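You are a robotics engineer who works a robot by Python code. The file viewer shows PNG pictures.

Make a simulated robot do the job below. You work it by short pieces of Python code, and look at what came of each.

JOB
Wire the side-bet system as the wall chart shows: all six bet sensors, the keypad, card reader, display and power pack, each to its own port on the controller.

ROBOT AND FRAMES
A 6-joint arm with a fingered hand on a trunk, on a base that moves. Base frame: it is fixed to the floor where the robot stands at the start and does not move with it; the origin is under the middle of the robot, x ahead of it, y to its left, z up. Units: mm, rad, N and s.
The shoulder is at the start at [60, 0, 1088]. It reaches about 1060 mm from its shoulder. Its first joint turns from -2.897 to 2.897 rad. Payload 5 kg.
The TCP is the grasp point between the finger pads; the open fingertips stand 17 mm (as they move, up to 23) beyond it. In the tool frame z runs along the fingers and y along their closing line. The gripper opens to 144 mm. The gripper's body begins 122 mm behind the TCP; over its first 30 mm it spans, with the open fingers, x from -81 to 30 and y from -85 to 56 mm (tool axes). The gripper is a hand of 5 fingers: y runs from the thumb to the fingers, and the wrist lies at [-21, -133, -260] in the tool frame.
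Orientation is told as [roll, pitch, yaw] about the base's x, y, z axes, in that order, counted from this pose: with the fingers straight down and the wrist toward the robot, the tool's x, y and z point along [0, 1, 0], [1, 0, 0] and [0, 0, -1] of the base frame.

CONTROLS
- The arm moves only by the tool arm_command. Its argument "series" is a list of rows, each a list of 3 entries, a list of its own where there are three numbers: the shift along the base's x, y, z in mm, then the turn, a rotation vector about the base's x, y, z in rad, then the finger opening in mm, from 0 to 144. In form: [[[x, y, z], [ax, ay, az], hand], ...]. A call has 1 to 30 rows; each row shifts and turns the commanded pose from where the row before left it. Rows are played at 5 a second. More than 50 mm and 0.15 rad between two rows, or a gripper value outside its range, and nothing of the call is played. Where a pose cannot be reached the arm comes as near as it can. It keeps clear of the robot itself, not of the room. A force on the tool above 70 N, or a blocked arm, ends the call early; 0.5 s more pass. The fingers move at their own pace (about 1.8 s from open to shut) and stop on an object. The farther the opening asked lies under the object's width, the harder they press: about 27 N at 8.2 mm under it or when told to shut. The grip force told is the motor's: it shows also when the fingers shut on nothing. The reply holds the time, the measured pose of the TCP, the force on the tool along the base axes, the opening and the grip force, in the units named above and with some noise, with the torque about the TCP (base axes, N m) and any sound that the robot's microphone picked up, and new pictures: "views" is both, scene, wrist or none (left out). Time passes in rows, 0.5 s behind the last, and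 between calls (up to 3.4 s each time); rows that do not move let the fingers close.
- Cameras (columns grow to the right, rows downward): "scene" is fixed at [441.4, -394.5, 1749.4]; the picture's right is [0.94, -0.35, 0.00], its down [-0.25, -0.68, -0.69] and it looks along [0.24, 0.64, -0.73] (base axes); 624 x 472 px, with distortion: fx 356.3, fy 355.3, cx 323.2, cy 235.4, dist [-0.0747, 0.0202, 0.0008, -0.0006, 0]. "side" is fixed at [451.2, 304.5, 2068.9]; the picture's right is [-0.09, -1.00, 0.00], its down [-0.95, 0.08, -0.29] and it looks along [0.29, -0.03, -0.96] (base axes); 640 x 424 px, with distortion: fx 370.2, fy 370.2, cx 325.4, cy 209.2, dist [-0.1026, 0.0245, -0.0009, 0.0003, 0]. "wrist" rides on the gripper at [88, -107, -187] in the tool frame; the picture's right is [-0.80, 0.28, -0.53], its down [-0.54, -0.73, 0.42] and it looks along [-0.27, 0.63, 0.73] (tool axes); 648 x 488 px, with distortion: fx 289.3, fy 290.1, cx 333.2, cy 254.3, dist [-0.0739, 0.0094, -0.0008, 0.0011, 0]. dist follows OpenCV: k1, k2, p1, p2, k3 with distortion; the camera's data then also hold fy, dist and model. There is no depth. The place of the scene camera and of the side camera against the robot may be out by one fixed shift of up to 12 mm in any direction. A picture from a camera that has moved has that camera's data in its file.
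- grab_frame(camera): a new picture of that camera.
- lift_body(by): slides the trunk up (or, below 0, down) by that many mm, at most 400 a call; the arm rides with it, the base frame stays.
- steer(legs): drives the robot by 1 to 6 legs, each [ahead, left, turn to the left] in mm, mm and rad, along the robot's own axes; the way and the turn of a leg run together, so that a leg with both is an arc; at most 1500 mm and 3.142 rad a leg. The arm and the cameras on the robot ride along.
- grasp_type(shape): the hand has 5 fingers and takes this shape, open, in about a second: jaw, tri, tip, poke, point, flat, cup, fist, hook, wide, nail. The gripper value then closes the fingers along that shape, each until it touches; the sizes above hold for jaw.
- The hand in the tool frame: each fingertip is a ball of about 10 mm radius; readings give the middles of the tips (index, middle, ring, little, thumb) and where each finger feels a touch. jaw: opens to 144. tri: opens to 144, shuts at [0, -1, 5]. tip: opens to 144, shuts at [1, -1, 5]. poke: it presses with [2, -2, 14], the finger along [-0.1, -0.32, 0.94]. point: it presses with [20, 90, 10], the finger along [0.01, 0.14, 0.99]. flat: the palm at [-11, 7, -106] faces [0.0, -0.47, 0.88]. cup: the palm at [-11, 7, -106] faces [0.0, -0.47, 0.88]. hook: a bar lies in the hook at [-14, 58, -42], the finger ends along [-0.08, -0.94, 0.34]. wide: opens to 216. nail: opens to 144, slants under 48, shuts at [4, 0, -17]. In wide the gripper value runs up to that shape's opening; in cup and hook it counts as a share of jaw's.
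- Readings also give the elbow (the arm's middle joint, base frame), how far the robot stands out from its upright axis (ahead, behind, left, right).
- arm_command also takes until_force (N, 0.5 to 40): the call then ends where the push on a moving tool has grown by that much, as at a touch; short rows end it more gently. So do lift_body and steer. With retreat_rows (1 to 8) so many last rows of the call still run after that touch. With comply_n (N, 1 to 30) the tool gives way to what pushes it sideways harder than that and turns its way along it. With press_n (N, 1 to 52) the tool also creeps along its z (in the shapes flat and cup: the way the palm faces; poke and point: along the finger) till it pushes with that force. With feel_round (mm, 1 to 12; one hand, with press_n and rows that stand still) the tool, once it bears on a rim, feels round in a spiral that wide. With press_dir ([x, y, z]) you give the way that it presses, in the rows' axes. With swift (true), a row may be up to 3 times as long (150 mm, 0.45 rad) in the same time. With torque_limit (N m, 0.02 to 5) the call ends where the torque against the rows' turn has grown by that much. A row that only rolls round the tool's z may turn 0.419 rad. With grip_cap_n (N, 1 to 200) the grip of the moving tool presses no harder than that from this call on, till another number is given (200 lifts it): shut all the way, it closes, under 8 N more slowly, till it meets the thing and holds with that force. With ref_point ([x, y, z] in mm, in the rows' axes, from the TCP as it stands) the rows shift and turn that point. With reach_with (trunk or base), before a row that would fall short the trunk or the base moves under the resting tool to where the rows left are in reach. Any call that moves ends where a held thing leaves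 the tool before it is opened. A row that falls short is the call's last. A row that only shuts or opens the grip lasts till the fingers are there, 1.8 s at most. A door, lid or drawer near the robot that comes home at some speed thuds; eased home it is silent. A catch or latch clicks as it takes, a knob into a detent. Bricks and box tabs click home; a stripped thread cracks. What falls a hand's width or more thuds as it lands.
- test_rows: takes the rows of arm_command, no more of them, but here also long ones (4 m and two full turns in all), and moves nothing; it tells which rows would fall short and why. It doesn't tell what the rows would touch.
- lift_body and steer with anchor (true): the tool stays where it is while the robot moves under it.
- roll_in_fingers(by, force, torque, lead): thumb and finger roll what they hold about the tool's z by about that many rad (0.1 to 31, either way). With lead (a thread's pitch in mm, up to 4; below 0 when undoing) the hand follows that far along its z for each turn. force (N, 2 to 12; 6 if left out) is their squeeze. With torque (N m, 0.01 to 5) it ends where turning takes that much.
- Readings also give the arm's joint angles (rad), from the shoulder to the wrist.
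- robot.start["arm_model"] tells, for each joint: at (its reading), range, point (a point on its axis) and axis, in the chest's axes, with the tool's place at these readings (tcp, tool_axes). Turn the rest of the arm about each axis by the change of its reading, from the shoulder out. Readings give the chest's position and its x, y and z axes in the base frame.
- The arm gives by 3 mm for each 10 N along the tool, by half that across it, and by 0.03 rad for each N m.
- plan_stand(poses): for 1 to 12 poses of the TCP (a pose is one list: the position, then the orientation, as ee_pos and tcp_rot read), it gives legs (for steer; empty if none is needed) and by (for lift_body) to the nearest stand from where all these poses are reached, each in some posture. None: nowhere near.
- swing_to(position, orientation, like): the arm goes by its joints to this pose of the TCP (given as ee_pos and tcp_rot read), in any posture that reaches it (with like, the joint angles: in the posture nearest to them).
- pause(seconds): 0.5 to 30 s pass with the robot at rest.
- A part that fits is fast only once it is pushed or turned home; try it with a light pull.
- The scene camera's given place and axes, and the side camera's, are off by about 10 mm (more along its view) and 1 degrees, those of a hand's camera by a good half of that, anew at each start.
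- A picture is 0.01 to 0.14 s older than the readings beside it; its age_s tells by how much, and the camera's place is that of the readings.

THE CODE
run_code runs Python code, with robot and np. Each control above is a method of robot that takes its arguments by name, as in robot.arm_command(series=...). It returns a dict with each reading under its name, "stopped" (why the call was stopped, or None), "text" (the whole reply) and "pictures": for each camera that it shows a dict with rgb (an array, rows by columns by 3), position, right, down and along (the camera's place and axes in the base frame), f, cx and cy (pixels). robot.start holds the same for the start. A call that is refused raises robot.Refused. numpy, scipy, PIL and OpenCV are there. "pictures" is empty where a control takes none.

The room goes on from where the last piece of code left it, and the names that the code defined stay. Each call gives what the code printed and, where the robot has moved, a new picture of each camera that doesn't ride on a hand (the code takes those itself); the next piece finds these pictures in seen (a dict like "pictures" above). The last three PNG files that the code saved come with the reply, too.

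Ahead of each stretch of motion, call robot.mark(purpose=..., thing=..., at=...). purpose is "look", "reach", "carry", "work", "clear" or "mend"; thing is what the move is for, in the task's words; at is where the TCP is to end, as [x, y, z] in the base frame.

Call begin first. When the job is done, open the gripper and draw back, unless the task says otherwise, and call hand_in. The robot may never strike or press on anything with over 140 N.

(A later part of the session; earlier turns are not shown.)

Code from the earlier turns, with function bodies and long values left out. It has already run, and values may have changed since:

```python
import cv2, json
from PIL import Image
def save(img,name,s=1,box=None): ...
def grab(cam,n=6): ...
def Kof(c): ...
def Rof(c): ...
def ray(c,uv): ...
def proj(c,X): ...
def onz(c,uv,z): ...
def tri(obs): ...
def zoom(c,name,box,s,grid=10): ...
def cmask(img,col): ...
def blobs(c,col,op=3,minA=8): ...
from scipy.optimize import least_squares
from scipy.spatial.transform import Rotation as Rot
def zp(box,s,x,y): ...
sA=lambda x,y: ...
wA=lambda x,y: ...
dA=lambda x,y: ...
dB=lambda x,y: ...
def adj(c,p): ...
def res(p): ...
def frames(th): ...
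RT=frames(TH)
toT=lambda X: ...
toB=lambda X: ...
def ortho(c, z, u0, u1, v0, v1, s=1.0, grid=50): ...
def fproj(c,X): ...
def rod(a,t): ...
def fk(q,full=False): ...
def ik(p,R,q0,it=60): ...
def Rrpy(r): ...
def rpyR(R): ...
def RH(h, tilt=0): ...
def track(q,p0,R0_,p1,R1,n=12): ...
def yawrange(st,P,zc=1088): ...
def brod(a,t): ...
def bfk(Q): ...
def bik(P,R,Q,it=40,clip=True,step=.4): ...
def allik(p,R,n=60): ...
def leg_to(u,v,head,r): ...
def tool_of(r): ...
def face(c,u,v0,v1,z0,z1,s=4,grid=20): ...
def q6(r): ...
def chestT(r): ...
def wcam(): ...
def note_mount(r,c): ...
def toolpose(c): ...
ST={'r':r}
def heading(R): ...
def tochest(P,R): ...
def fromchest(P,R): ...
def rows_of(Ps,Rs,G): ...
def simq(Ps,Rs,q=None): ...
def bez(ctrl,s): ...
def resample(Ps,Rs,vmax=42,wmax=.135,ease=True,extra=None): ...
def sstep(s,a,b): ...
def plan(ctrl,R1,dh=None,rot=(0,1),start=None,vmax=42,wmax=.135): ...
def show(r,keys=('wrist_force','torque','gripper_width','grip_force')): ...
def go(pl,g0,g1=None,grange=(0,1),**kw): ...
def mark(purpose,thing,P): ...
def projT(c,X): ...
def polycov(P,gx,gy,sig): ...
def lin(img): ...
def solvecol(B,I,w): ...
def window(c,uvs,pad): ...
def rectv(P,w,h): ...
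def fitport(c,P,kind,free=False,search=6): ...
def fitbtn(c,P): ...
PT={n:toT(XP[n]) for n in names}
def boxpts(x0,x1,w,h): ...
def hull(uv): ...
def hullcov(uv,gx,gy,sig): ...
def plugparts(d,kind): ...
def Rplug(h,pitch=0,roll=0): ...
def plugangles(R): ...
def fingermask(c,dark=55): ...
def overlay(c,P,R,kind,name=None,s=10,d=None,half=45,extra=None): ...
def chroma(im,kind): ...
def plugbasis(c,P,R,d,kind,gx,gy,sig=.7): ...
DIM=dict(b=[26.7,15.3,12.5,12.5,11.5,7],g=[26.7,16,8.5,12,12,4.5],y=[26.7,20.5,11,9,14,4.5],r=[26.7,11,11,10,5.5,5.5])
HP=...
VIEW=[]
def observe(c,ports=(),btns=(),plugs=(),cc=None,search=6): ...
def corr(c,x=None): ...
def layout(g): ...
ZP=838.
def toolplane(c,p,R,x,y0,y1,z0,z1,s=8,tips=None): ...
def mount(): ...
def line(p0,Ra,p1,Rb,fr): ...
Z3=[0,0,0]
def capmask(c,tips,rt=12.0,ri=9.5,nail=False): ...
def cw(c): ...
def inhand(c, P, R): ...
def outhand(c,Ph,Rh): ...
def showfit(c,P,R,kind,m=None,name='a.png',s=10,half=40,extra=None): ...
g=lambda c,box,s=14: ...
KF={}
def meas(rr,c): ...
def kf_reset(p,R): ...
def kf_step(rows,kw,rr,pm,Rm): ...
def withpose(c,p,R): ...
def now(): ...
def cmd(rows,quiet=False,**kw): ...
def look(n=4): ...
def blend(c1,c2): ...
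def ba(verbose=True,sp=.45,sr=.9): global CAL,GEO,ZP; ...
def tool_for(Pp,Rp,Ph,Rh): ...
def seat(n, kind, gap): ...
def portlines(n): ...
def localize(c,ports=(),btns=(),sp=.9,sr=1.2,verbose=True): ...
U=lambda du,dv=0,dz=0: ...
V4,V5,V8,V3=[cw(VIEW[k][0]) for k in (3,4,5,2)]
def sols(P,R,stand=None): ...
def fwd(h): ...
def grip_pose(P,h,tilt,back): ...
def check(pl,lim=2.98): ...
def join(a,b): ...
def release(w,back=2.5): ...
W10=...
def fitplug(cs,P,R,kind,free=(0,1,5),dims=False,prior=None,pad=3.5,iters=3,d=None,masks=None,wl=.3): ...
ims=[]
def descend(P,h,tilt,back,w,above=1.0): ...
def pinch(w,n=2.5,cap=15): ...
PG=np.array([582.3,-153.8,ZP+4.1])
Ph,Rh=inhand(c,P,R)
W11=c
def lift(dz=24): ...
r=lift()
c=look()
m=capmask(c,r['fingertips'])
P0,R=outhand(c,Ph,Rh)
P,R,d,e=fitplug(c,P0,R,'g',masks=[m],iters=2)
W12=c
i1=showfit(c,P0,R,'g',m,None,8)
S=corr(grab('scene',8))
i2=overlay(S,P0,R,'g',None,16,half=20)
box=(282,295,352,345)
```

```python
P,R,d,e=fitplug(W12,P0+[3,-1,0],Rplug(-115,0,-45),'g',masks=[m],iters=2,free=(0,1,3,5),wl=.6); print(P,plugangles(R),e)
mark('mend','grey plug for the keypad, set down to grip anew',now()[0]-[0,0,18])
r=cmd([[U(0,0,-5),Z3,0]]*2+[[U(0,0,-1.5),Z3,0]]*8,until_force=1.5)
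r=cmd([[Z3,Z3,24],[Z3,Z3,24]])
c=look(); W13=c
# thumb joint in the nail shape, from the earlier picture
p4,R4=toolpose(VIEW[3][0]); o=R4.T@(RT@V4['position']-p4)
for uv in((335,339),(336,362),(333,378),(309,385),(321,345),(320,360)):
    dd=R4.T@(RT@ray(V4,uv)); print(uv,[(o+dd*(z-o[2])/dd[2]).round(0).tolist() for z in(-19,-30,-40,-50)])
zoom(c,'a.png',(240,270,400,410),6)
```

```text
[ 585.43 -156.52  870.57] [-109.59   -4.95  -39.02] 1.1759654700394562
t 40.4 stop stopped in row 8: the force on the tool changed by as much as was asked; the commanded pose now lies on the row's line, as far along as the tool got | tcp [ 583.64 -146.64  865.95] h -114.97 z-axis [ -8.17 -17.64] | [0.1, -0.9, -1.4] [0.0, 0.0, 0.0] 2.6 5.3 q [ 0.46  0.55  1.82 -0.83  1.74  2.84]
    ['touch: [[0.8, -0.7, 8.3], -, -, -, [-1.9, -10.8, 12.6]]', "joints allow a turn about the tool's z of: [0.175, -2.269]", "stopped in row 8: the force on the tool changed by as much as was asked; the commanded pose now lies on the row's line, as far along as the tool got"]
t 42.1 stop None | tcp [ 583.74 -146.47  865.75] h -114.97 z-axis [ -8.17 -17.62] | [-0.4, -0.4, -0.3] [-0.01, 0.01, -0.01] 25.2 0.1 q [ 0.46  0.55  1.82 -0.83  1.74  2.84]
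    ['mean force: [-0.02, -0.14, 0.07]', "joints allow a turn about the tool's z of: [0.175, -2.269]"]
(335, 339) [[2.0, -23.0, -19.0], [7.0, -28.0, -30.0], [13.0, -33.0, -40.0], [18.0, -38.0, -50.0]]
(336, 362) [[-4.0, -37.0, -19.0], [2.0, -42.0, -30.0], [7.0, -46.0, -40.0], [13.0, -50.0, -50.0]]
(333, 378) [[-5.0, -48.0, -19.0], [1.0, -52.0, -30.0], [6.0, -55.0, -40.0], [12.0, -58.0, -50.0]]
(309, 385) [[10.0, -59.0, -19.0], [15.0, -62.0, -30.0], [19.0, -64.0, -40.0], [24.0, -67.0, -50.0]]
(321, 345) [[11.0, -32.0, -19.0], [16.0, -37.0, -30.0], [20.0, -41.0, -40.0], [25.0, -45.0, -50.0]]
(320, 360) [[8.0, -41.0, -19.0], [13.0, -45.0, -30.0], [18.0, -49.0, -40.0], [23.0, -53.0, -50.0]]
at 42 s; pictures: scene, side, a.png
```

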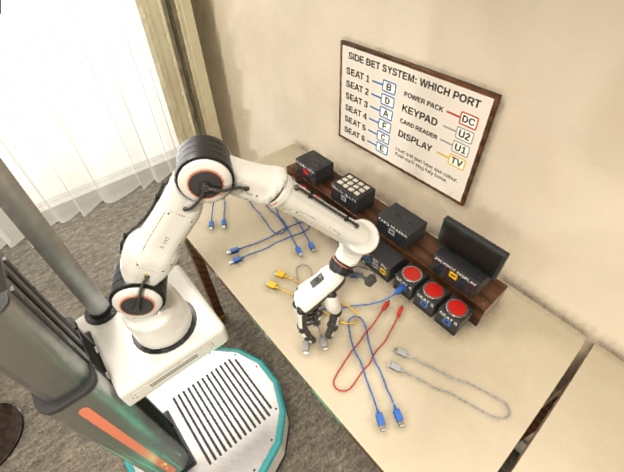

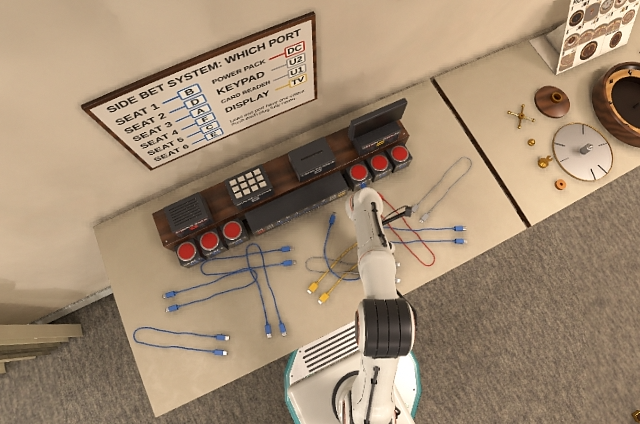

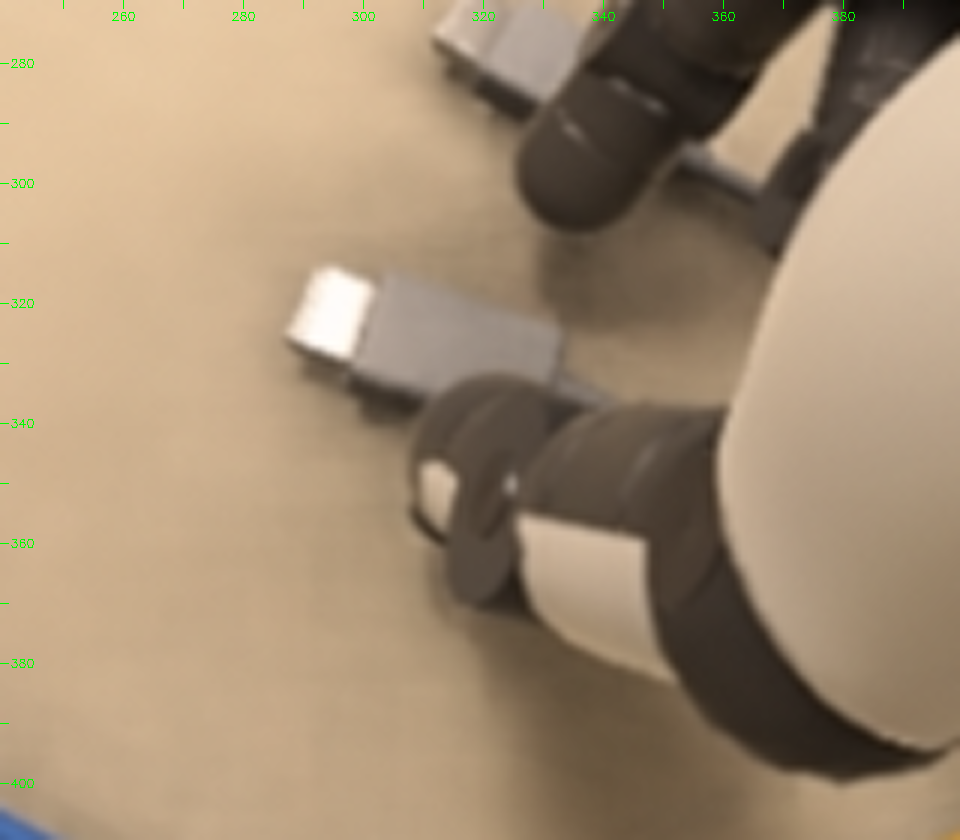

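```python
m=capmask(W13,ST['r']['fingertips']); PG,RG,d,e=fitplug(W13,[585,-155,ZP+4.1],Rplug(-113),'g',masks=[m]); print(PG,plugangles(RG),e); hg=heading(RG)
MIDN=np.array([3.7,-.6,-17.8])
def nail_pose(P,h,back):
    Rg=RH(h,0); Pg=np.array(P,float)-back*fwd(h); Pg[2]=ZP+9.3; return Pg-Rg@MIDN,Rg
pg,Rg=nail_pose(PG,hg,3); print(pg)
mark('mend','grey plug for the keypad, gripped anew with the nail pinch',pg)
p,R=now(); pl=plan([p+[0,0,22],[pg[0],pg[1],888]],Rg,wmax=.1); check(pl); r=go(pl,25)
r=robot.grasp_type(shape='nail'); ST['r']=r
p,R=now(); Ps,Rs,_=line(p,R,np.array([pg[0],pg[1],862]),Rg,[.02,.05,.1,.16,.24,.35,.5,.7,.9,1]); r=cmd(rows_of(Ps,Rs,[25]*11)); print(r['fingertips'])
c=look(); m=capmask(c,r['fingertips'],nail=True); P,R,d,e=fitplug(c,PG,RG,'g',masks=[m],iters=2); print(P,plugangles(R),e); showfit(c,P,R,'g',m,'a.png',8,60)
```

```text
[ 585.86 -156.24  848.06] [-113.1   -0.     0. ] 1.190975564967419
[ 587.94 -149.84  835.46]
rows 6 maxerr 0.0 max dq 0.10 qmax [ 0.61  0.55  1.82 -0.7   1.83  2.84] qmin [ 0.46  0.49  1.76 -0.83  1.74  2.4 ] end [ 0.61  0.5   1.76 -0.7   1.83  2.4 ]
t 43.8 stop None | tcp [ 587.84 -150.03  887.8 ] h -113.08 z-axis [-0.02  0.03] | [0.1, 0.1, -1.2] [0.03, 0.02, -0.01] 25.2 0.1 q [ 0.61  0.5   1.76 -0.7   1.84  2.4 ]
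    ["joints allow a turn about the tool's z of: [0.873, -2.443]"]
t 49.4 stop None | tcp [ 587.87 -150.17  861.97] h -113.09 z-axis [-0.03  0.02] | [0.4, 0.6, 0.4] [0.03, -0.01, 0.02] 25.6 0.0 q [ 0.61  0.55  1.77 -0.68  1.77  2.44]
    ["joints allow a turn about the tool's z of: [0.873, -2.269]"]
[[4.0, 23.2, -15.6], [-12.3, -5.2, -66.7], [-34.9, -10.0, -79.2], [-51.2, -12.5, -88.5], [3.1, -24.8, -18.2]]
[ 585.14 -156.98  848.06] [-112.69   -0.      0.  ] 2.0605612938377784
at 49 s; pictures: scene, side, a.png
```

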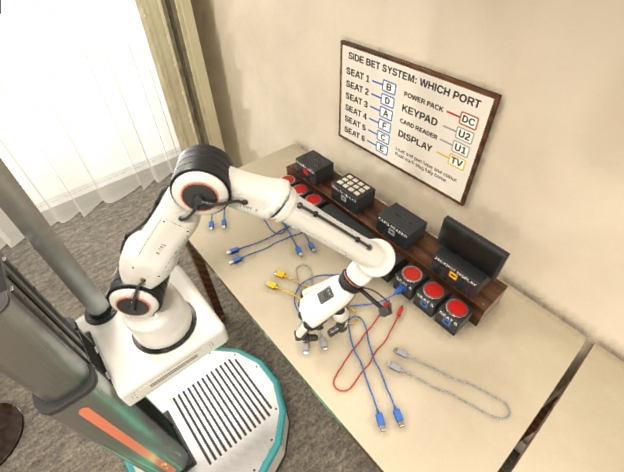

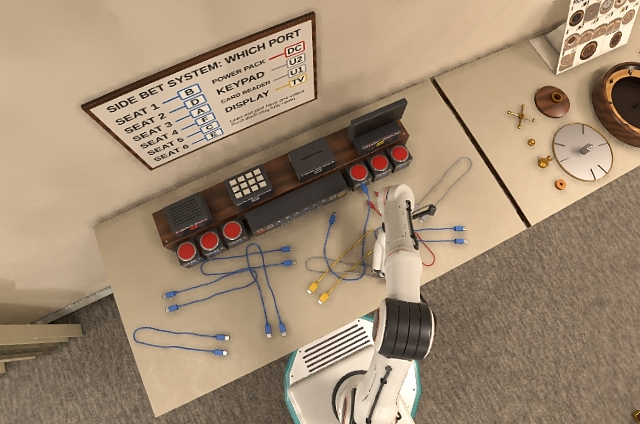

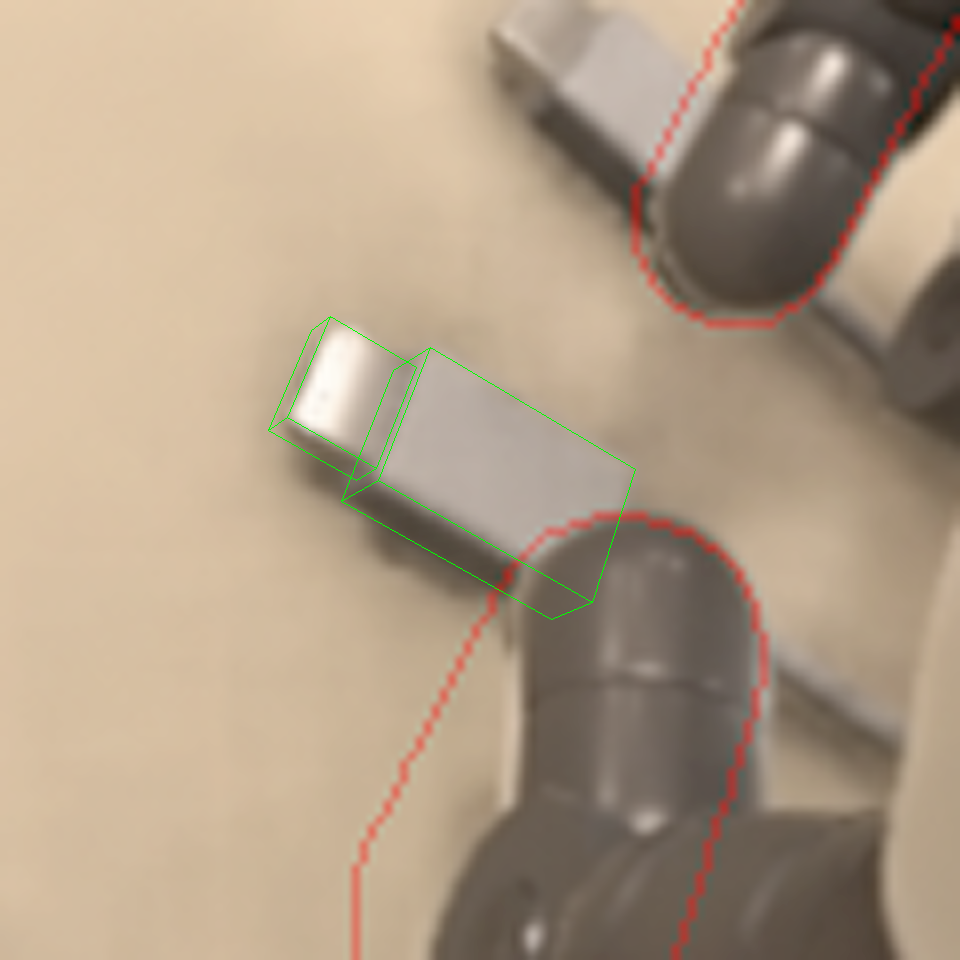

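```python
PG=(P+PG)/2; MIDN=np.array([3.6,-.8,-16.9]); pg,Rg=nail_pose(PG,-113,3); p,R=now()
Ps,Rs,_=line(p,R,np.r_[pg[:2],843],Rg,[.25,.55,.8,1]); Ps=np.vstack([Ps]+[np.r_[pg[:2],843-1.3*k] for k in range(1,7)]); Rs=np.concatenate([Rs,[Rg]*6])
r=cmd(rows_of(Ps,Rs,[25]*len(Ps)),until_force=2)
r=pinch(25,3,5); print(r['fingertips'])
c=look(); m=capmask(c,r['fingertips'],nail=True); P,R,d,e=fitplug(c,PG,Rplug(-113),'g',masks=[m],iters=2); Ph,Rh=inhand(c,P,R); print(P,plugangles(R),e,Ph)
showfit(c,P,R,'g',m,'a.png',11,45); W14=c
```

```text
t 51.9 stop stopped in row 9: the force on the tool changed by as much as was asked; the commanded pose now lies on the row's line, as far along as the tool got | tcp [ 587.33 -150.16  838.93] h -113.00 z-axis [-0.02  0.02] | [0.1, -0.1, 1.6] [0.01, 0.04, 0.0] 25.1 0.0 q [ 0.61  0.58  1.77 -0.65  1.71  2.47]
    ['touch: [[1.7, 39.0, -10.6], -, -, -, -]', "joints allow a turn about the tool's z of: [0.873, -2.269]", "stopped in row 9: the force on the tool changed by as much as was asked; the commanded pose now lies on the row's line, as far along as the tool got"]
t 54.1 stop None | tcp [ 587.23 -150.28  838.64] h -113.00 z-axis [-0.03  0.01] | [0.0, -1.2, 2.6] [-0.03, 0.03, -0.03] 10.9 5.1 q [ 0.61  0.58  1.78 -0.65  1.7   2.47]
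    ['mean force: [-0.18, 0.12, 2.59]', 'touch: [[-1.0, 6.9, -7.5], -, -, -, [-0.4, -10.7, -8.4]]', "joints allow a turn about the tool's z of: [0.873, -2.269]"]
[[3.7, 15.0, -16.2], [-11.6, -5.9, -76.5], [-34.0, -10.2, -87.5], [-50.8, -9.4, -95.8], [3.0, -17.9, -17.7]]
[ 584.92 -157.25  848.06] [-110.43   -0.      0.  ] 2.096510393775086 [ 7.34 -0.62 -8.65]
at 54 s; pictures: scene, side, a.png
```

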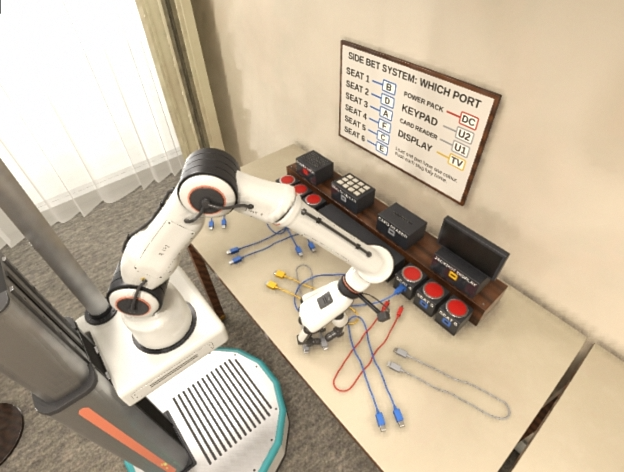

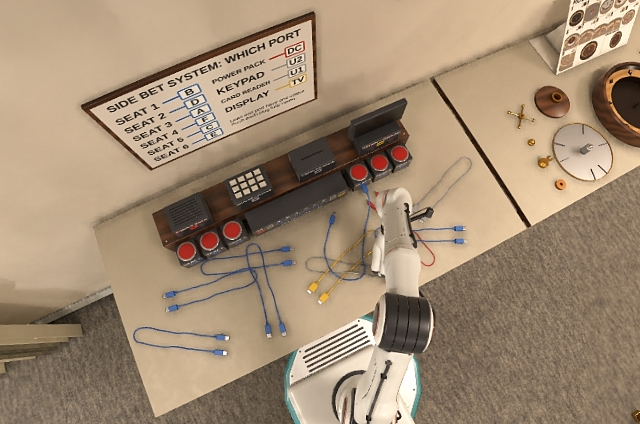

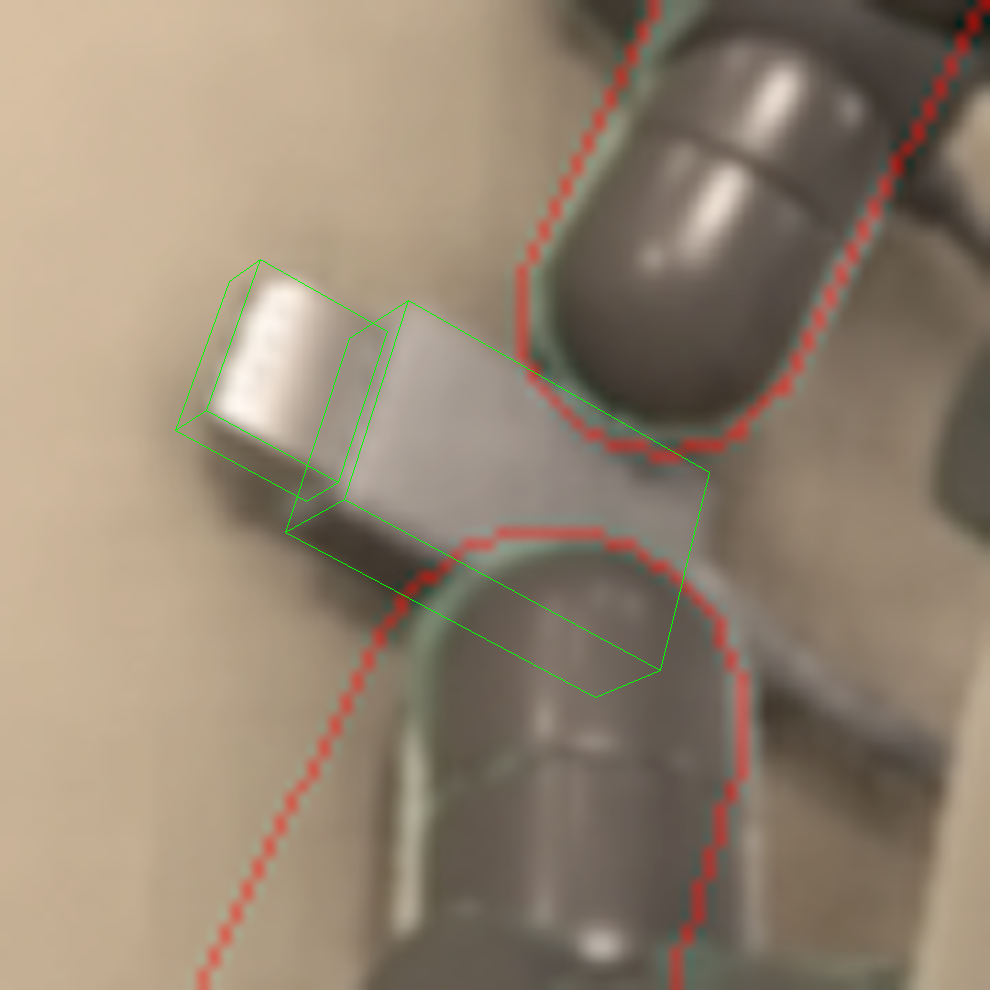

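```python
mark('carry','grey plug to the keypad',PT['KP']-[40,0,10])
r=cmd([[U(0,0,4),Z3,0]]+[[U(0,0,8),Z3,0]]*3); print(r['fingertips'])
c=look(); m=capmask(c,r['fingertips'],nail=True); P0,R0_=outhand(c,Ph,Rh); P,R,d,e=fitplug(c,P0,R0_,'g',masks=[m],iters=2); print(P0,P,plugangles(R),e,inhand(c,P,R)[0]); W15=c
i1=showfit(c,P0,R0_,'g',m,None,8)
S=corr(grab('scene',8)); i2=overlay(S,P0,R0_,'g',None,16,half=20)
Image.fromarray(np.hstack([i1,i2])).save('a.png')
box=(287,280,357,330); Image.fromarray(np.vstack([g(W14,box,12),g(W15,box,12)])).save('b.png')
```

```text
t 55.3 stop None | tcp [ 587.14 -150.41  866.16] h -113.00 z-axis [0.   0.01] | [0.2, 0.7, 0.2] [0.03, -0.02, -0.02] 9.1 5.0 q [ 0.61  0.53  1.77 -0.68  1.77  2.44]
    ['touch: [[-0.9, 7.8, -8.3], -, -, -, [-2.0, -8.2, -6.6]]', "joints allow a turn about the tool's z of: [0.873, -2.269]"]
[[3.7, 15.0, -15.3], [-11.6, -4.3, -81.8], [-35.6, -6.8, -91.0], [-52.0, -8.2, -98.7], [3.0, -17.9, -17.7]]
[ 584.85 -157.41  874.81] [ 585.59 -157.72  874.81] [-109.72   -0.      0.03] 1.9413272593336413 [ 7.33 -1.42 -8.65]
at 55 s; pictures: scene, side, a.png, b.png
```

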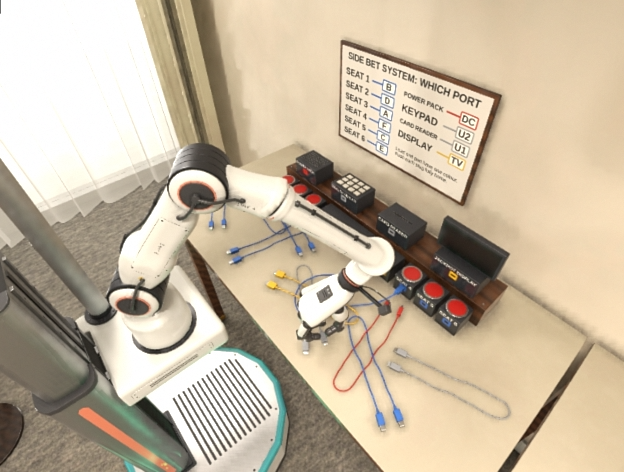

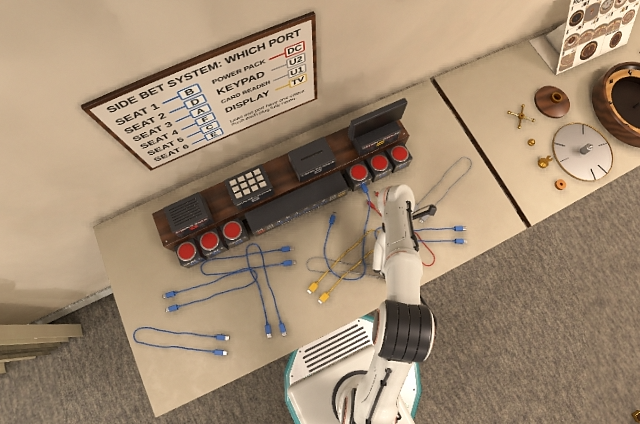

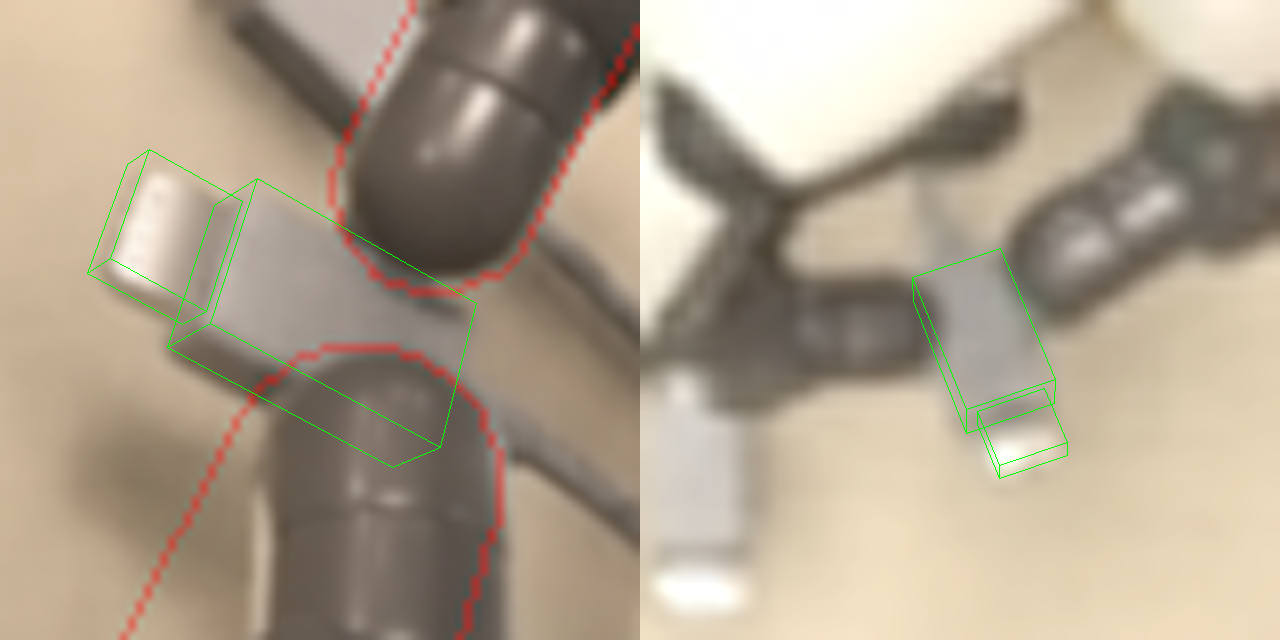

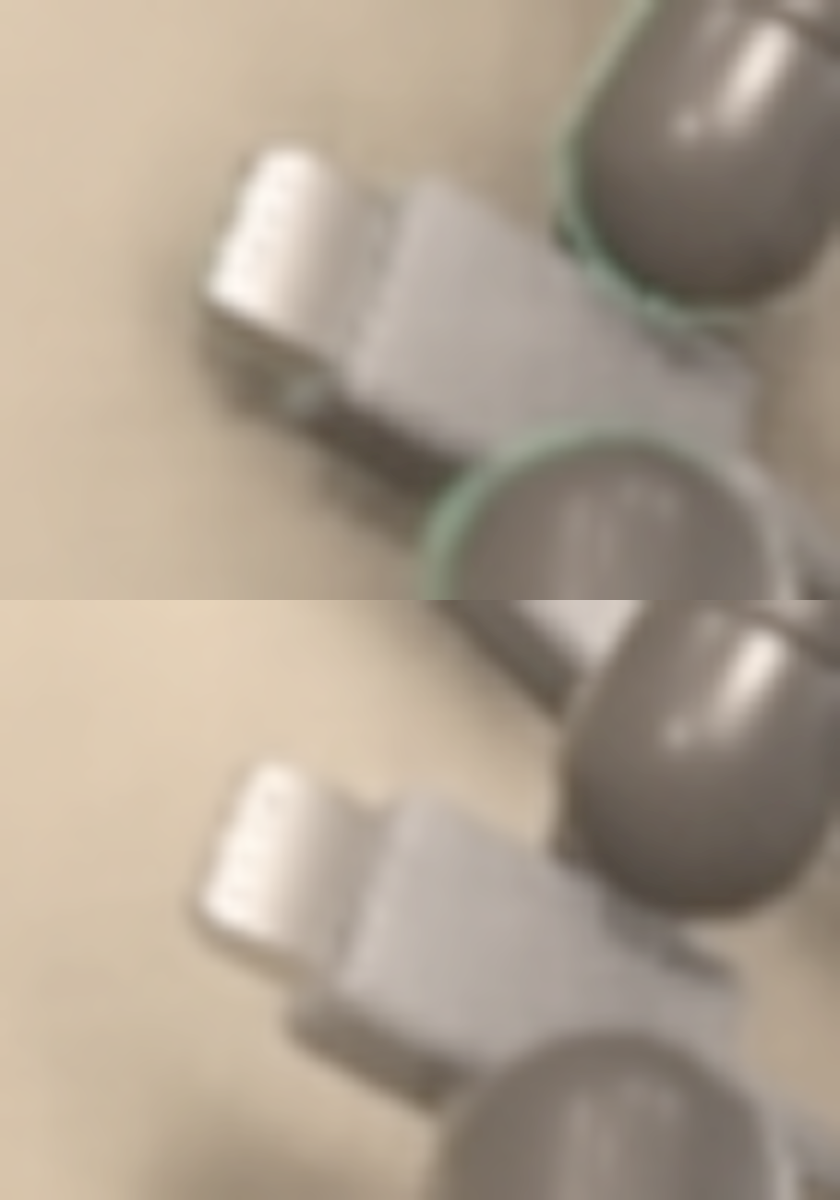

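```python
def kf_step(rows,kw,rr,pm,Rm):
    import re
    n=len(rows); stop=rr['stopped']
    if stop: m=re.search(r'row (\d+)',stop); n=int(m.group(1))-1 if m else 0
    ex=list(rows[:n])
    if stop and kw.get('retreat_rows') and 'as much as was asked' in stop: ex+=rows[-kw['retreat_rows']:]
    for x in ex:
        KF['p']=KF['p']+toT(x[0]); KF['R']=Rot.from_rotvec(toT(x[1])).as_matrix()@KF['R']
    L=sum(np.linalg.norm(x[0]) for x in ex); KF['S']=KF['S']+np.eye(3)*(.02+min(.1,L*5e-4)); KF['sr']+=1e-7+min(L,300)*2e-9
    if stop:
        d=toT(rows[min(n,len(rows)-1)][0]); nd=np.linalg.norm(d)
        if 'as much as was asked' in stop and nd>0: KF['S']=KF['S']+np.outer(d,d)/nd**2*100+np.eye(3)*.1
        else: KF['S']=KF['S']+np.eye(3)*100; KF['sr']+=1e-2
    if 'press_n' in kw:
        d=toT(kw['press_dir']) if 'press_dir' in kw else KF['R'][:,2]; KF['S']=KF['S']+np.outer(d,d)/(d@d)*400
    if 'feel_round' in kw or 'comply_n' in kw: KF['S']=KF['S']+np.eye(3)*100
    if 'comply_n' in kw: KF['sr']+=1e-2
    F=toT(rr.get('mean force',rr['wrist_force'])); z=KF['R'][:,2]
    df=(.15*F+.15*z*(z@F)) if np.linalg.norm(F)>1.6 else np.zeros(3)
    Rn=np.eye(3)*(.5+.1*df@df); inn=pm-df-KF['p']
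    if inn@np.linalg.solve(KF['S']+Rn,inn)>25: print('   !! pose jump',inn); KF['S']=KF['S']+np.outer(inn,inn)*10
    K=KF['S']@np.linalg.inv(KF['S']+Rn); KF['p']=KF['p']+K@inn; KF['S']=(np.eye(3)-K)@KF['S']
    iv=Rot.from_matrix(Rm@KF['R'].T).as_rotvec(); rn=2.5e-6+(np.linalg.norm(rr['torque'])*.03)**2
    if iv@iv>25*(KF['sr']+rn): print('   !! turn jump',iv); KF['sr']+=10*iv@iv
    k=KF['sr']/(KF['sr']+rn); KF['R']=Rot.from_rotvec(k*iv).as_matrix()@KF['R']; KF['sr']*=1-k
    iv=Rot.from_matrix(Rm@KF['R'].T).as_rotvec()
    KF['true']=(KF['p']+df+.55*(pm-df-KF['p']),Rot.from_rotvec(.4*iv).as_matrix()@KF['R'])
Ph,Rh=inhand(c,P,R); Ph[2]+=.4
pt,Rt=tool_for(seat('KP','g',10),np.eye(3),Ph,Rh); print(pt,heading(Rt))
p,R=now(); mid=pt+[-125,-25,12]; hm=heading(Rt)
pl=plan([p+[0,10,70],mid+[-90,-70,10],mid],Rt); check(pl)
r=go(pl,0,grip_cap_n=16); print(r['fingertips'])
c=look(); W16=c; m=capmask(c,r['fingertips'],nail=True); P0,R0_=outhand(c,Ph,Rh); P,R,d,e=fitplug(c,P0,R0_,'g',masks=[m],iters=2); print(P0,P,plugangles(R),e,inhand(c,P,R)[0])
showfit(c,P,R,'g',m,'a.png',10); zoom(c,'b.png',(0,0,648,488),2,0)
```

```text
[910.38 158.08 954.97] -3.2756472971057295
rows 16 maxerr 0.0 max dq 0.08 qmax [ 0.61  0.53  1.93 -0.68  1.78  2.44] qmin [-0.27  0.26  1.77 -1.09  1.56  1.7 ] end [-0.27  0.32  1.81 -1.09  1.56  1.7 ]
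t 59.5 stop None | tcp [785.62 132.93 967.1 ] h -3.30 z-axis [-0.05 -0.  ] | [0.1, -0.3, -0.5] [0.0, 0.0, 0.0] 8.0 16.0 q [-0.26  0.32  1.81 -1.09  1.56  1.7 ]
    ['touch: [[-2.1, 7.9, -7.5], -, -, -, [-1.5, -10.1, -5.7]]', "joints allow a turn about the tool's z of: [2.269, -1.396]"]
[[4.5, 14.0, -15.8], [-12.3, -3.2, -82.9], [-35.7, -5.8, -93.1], [-53.1, -6.6, -100.0], [4.5, -18.3, -16.8]]
[793.42 133.68 975.47] [794.54 133.84 975.47] [-2.56 -0.08  0.05] 5.103829351673575 [ 8.44 -1.65 -8.25]
at 60 s; pictures: scene, side, a.png, b.png
```

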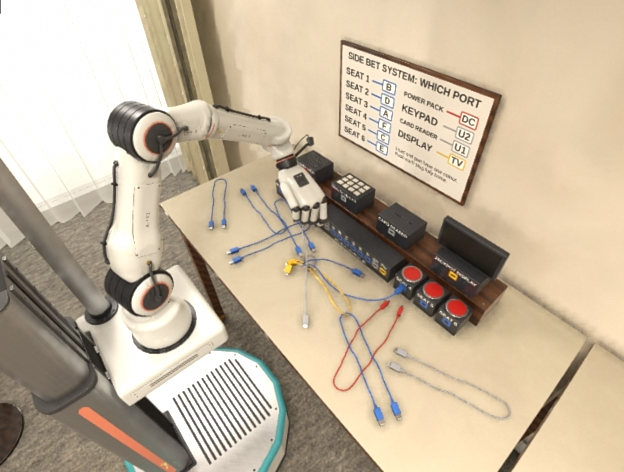

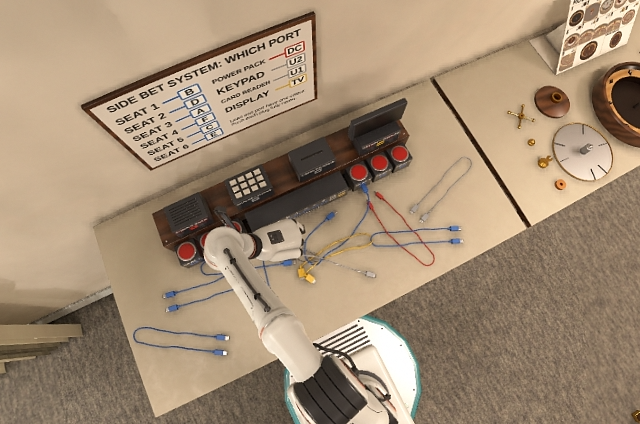

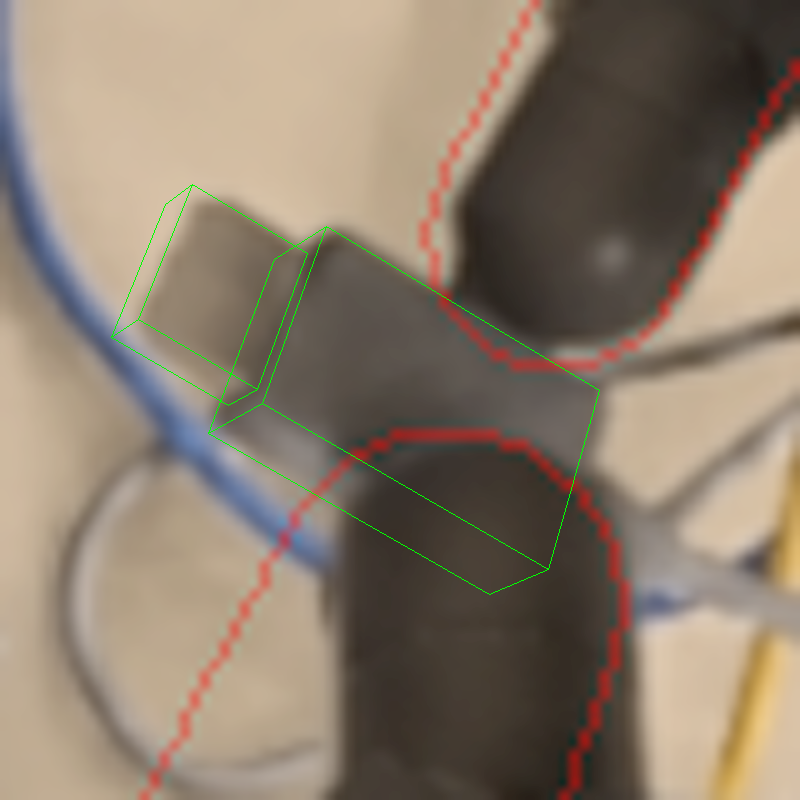

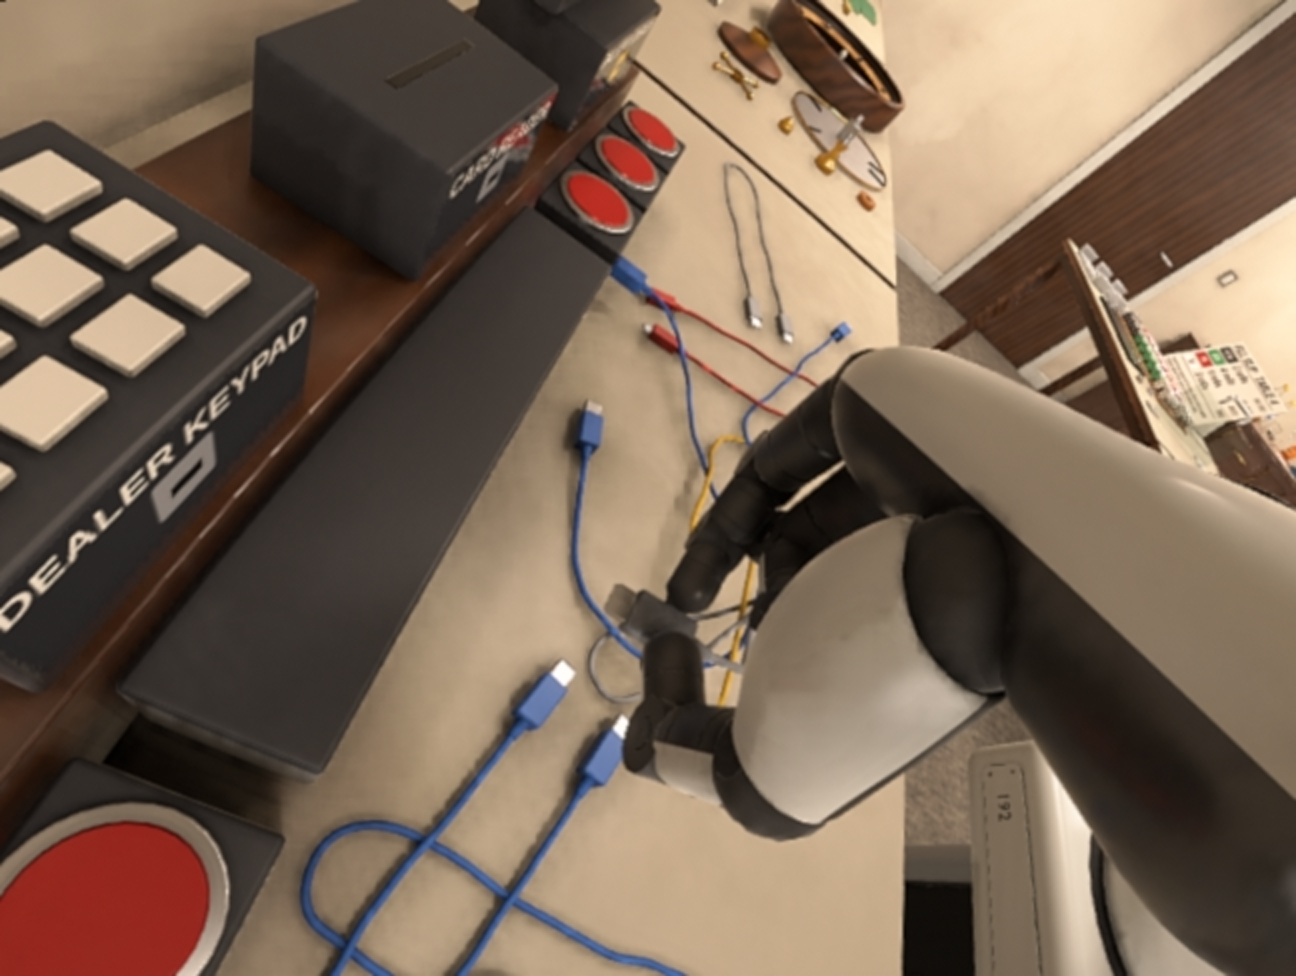

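```python
S=corr(grab('scene',10)); D=corr(grab('side',10))
zoom(S,'a.png',(255,215,425,350),8); zoom(D,'b.png',(270,190,400,300),10)
```

```text
at 60 s; pictures: a.png, b.png
```

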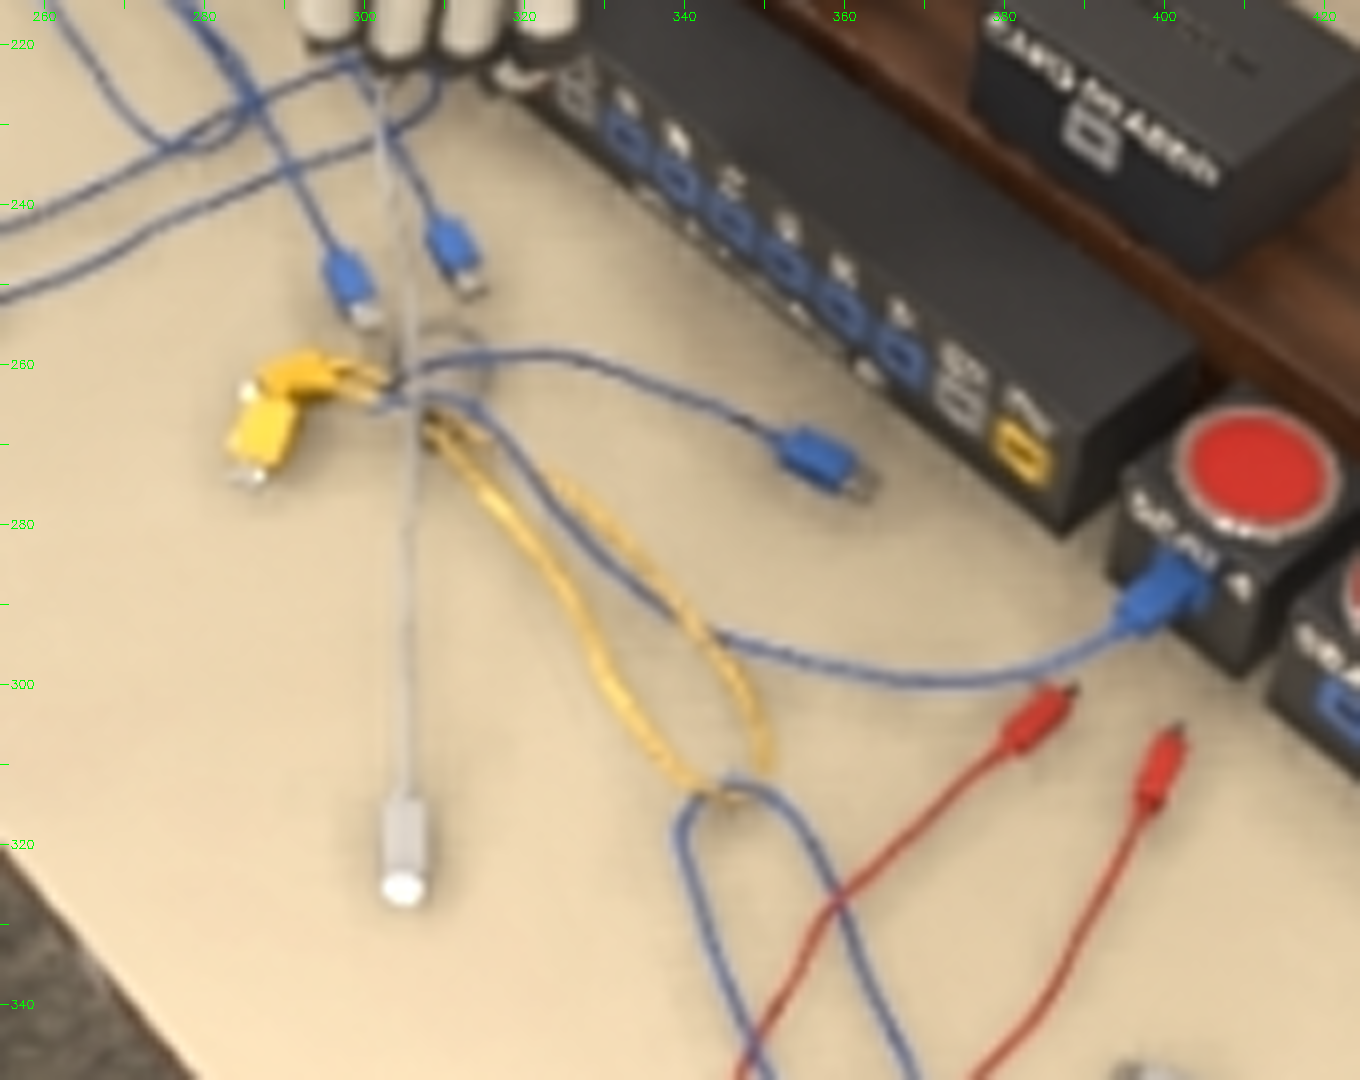

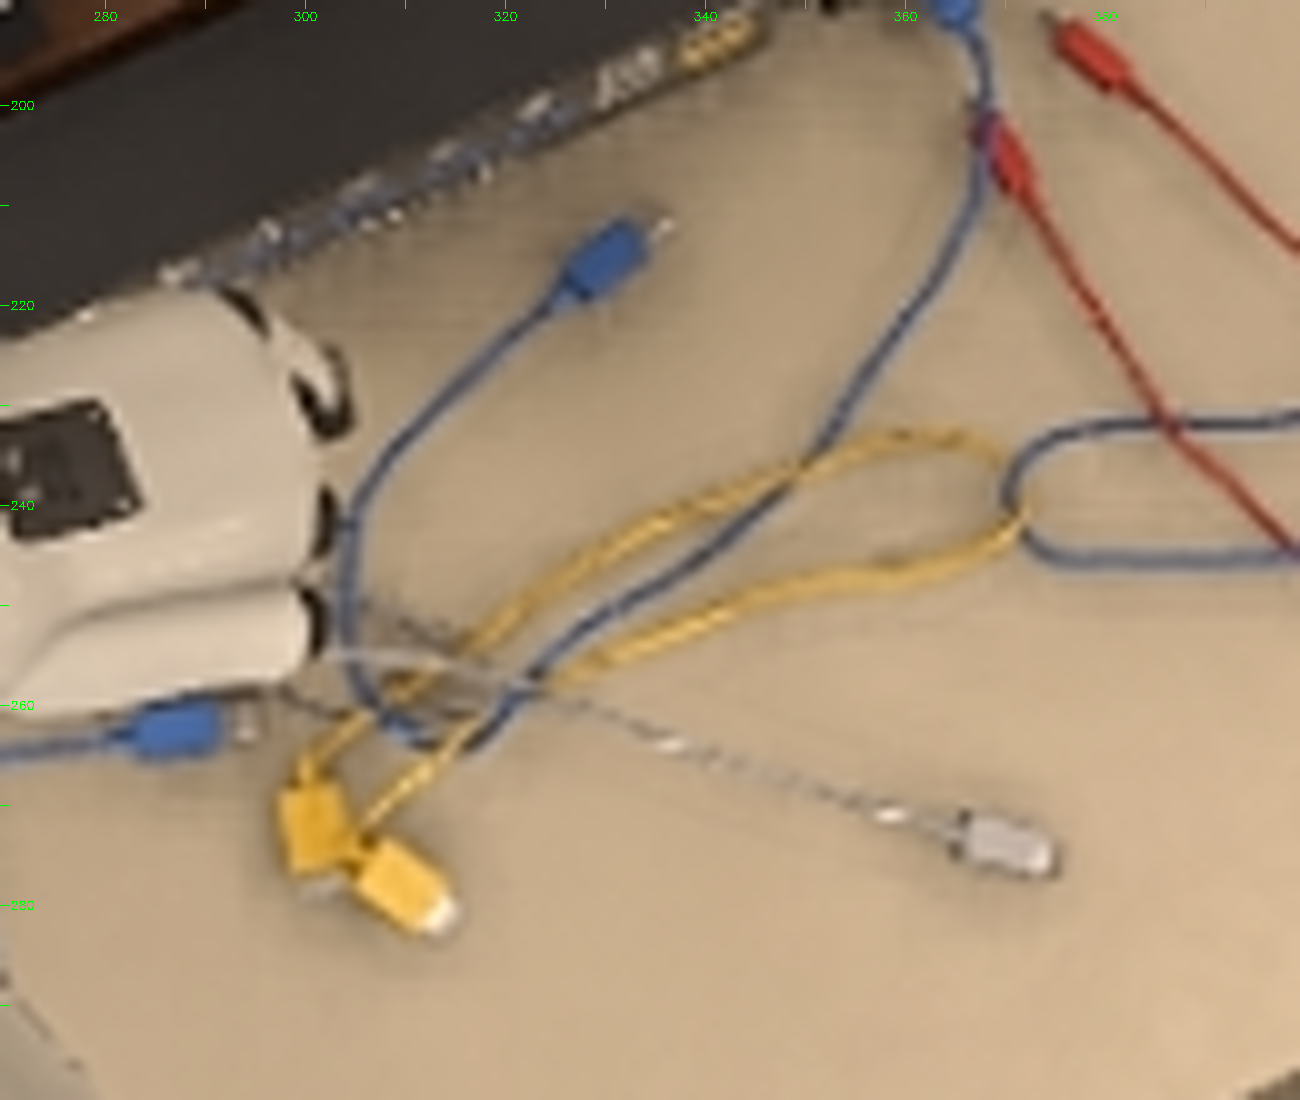

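```python
for n in('KP','CR'): print(n,fitport(W16,PT[n],'g')[0]-PT[n])
c2,x=localize(W16,['KP','CR'],['bt4','bt5','bt6'])
m=capmask(W16,ST['r']['fingertips'],nail=True)
P0,R0_=outhand(W16,Ph,Rh); P,R,d,e=fitplug(W16,P0,R0_,'g',masks=[m],iters=1,wl=3); print(P0,P,plugangles(R),e,inhand(W16,P,R)[0])
i1=showfit(W16,P,R,'g',m,None,8); i2=overlay(c2,PT['KP'],R,'g',None,8,half=40,extra=portlines('KP'),d=[.1]*6)
Image.fromarray(np.hstack([i1,i2])).save('a.png')
```

```text
KP [0.   2.09 3.41]
CR [0.   7.33 5.1 ]
loc [-1.35 -0.54  0.1   0.07  0.07 -1.07] {'KP': [-0.0, -0.1], 'CR': [-0.2, 0.7], 'bt4': [0.1, 0.1], 'bt5': [-0.0, 0.0], 'bt6': [-0.0, -0.2]}
[793.42 133.68 975.47] [794.01 133.33 975.47] [-3.32 -0.08  0.05] 4.763302124051509 [ 7.94 -1.11 -8.25]
at 60 s; pictures: a.png
```

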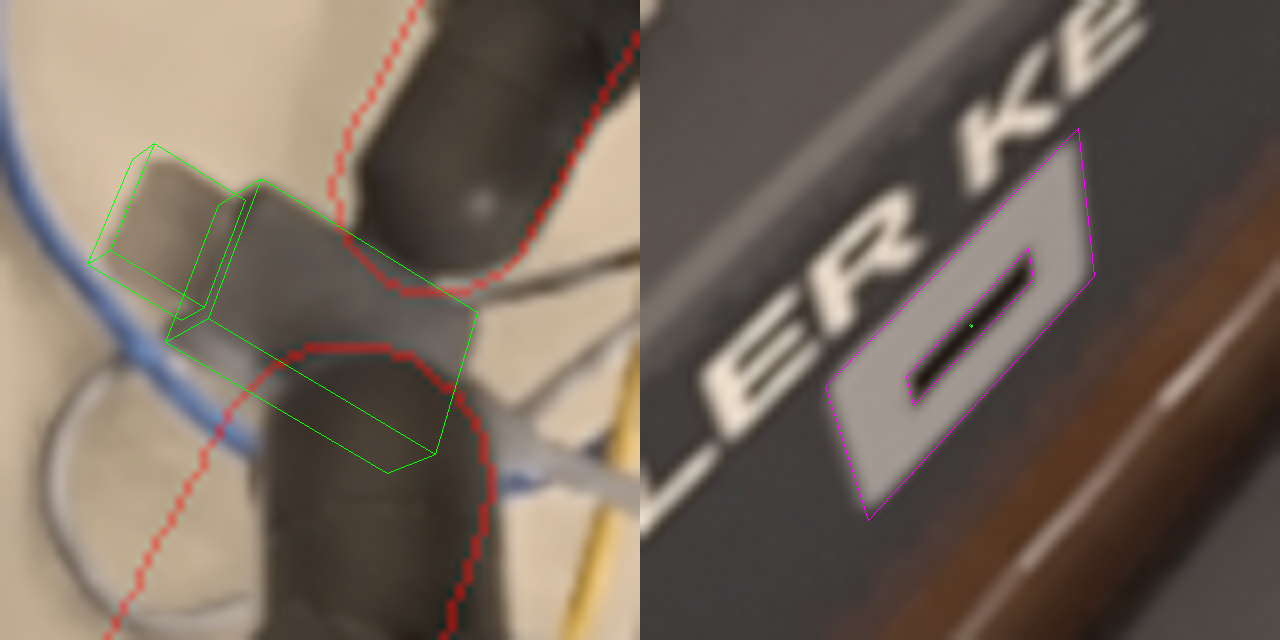

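```python
Ph=np.array([7.6,-1.3,-8.3]); Rh=(Rot.from_matrix(Rh)*Rot.from_euler('z',-1.5,degrees=True)).as_matrix()
def plugnow(): p,R=KF['true']; return p+R@Ph,R@Rh
def gapnow(n,kind,off): return seat(n,kind,0)[0]+off[0]-plugnow()[0][0]
def start_in(n,kind,off,depth=4.0,f=4,g=0,**kw):
    P,R=plugnow(); e=seat(n,kind,0)+off-P; print('   err',e,plugangles(R))
    rows=[]; left=e[0]+depth; first=True
    while left>1e-3:
        s=min(left,3. if left>depth+4 else 1.4); rows.append([U(s,*(e[1:] if first else (0,0))),Z3,g]); left-=s; first=False
    r=cmd(rows,until_force=f,**kw); print('   tip depth %.1f'%-gapnow(n,kind,off)); return r
def home(n,kind,off,extra=4.5,f=20,g=0,**kw):
    left=gapnow(n,kind,off)+DIM[kind][3]+extra; k=int(np.ceil(left/1.5))
    r=cmd([[U(left/k),Z3,g]]*k,until_force=f,**kw); print('   tip depth %.1f'%-gapnow(n,kind,off),r['fingertips']); return r
off=np.array([1.4,.4,-.1])
pt,Rt=tool_for(seat('KP','g',8)+off,np.eye(3),Ph,Rh); mark('carry','grey plug to the keypad',pt)
pl=plan([pt+[-60,-5,4],pt+[-25,0,0],pt],Rt,vmax=28); check(pl); r=go(pl,0)
c=look(); m=capmask(c,r['fingertips'],nail=True); P0,R0_=outhand(c,Ph,Rh); i1=showfit(c,P0,R0_,'g',m,None,7)
mark('work','grey plug into the keypad port',pt+[20,0,0])
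r=start_in('KP','g',off)
c=look(); P0,R0_=outhand(c,Ph,Rh); i2=showfit(c,P0,R0_,'g',m,None,7); Image.fromarray(np.hstack([i1,i2])).save('a.png')
```

```text
rows 7 maxerr 0.0 max dq 0.10 qmax [-0.25  0.67  1.81 -1.09  1.69  1.7 ] qmin [-0.27  0.32  1.31 -1.14  1.56  1.52] end [-0.25  0.67  1.31 -1.14  1.69  1.52]
t 61.4 stop None | tcp [913.47 158.35 954.73] h -1.74 z-axis [-0.01 -0.04] | [-0.9, -0.4, -0.7] [0.02, -0.02, 0.04] 6.8 15.7 q [-0.25  0.67  1.31 -1.14  1.69  1.52]
    ['touch: [[-2.4, 8.4, -6.2], -, -, -, [-2.0, -8.4, -6.8]]', "joints allow a turn about the tool's z of: [0.873, -1.396]"]
   err [8.16 0.14 0.18] [ 0.08 -0.01 -0.03]
t 63.2 stop None | tcp [925.48 158.46 954.96] h -1.72 z-axis [ 0.03 -0.05] | [-2.8, -1.4, -0.3] [0.01, -0.03, -0.05] 6.8 16.0 q [-0.25  0.7   1.26 -1.15  1.7   1.5 ]
    ['touch: [[-1.1, 7.6, -5.7], -, -, -, [-1.8, -8.6, -6.6]]', "joints allow a turn about the tool's z of: [0.698, -1.396]"]
   tip depth 3.2
at 63 s; pictures: scene, side, a.png
```

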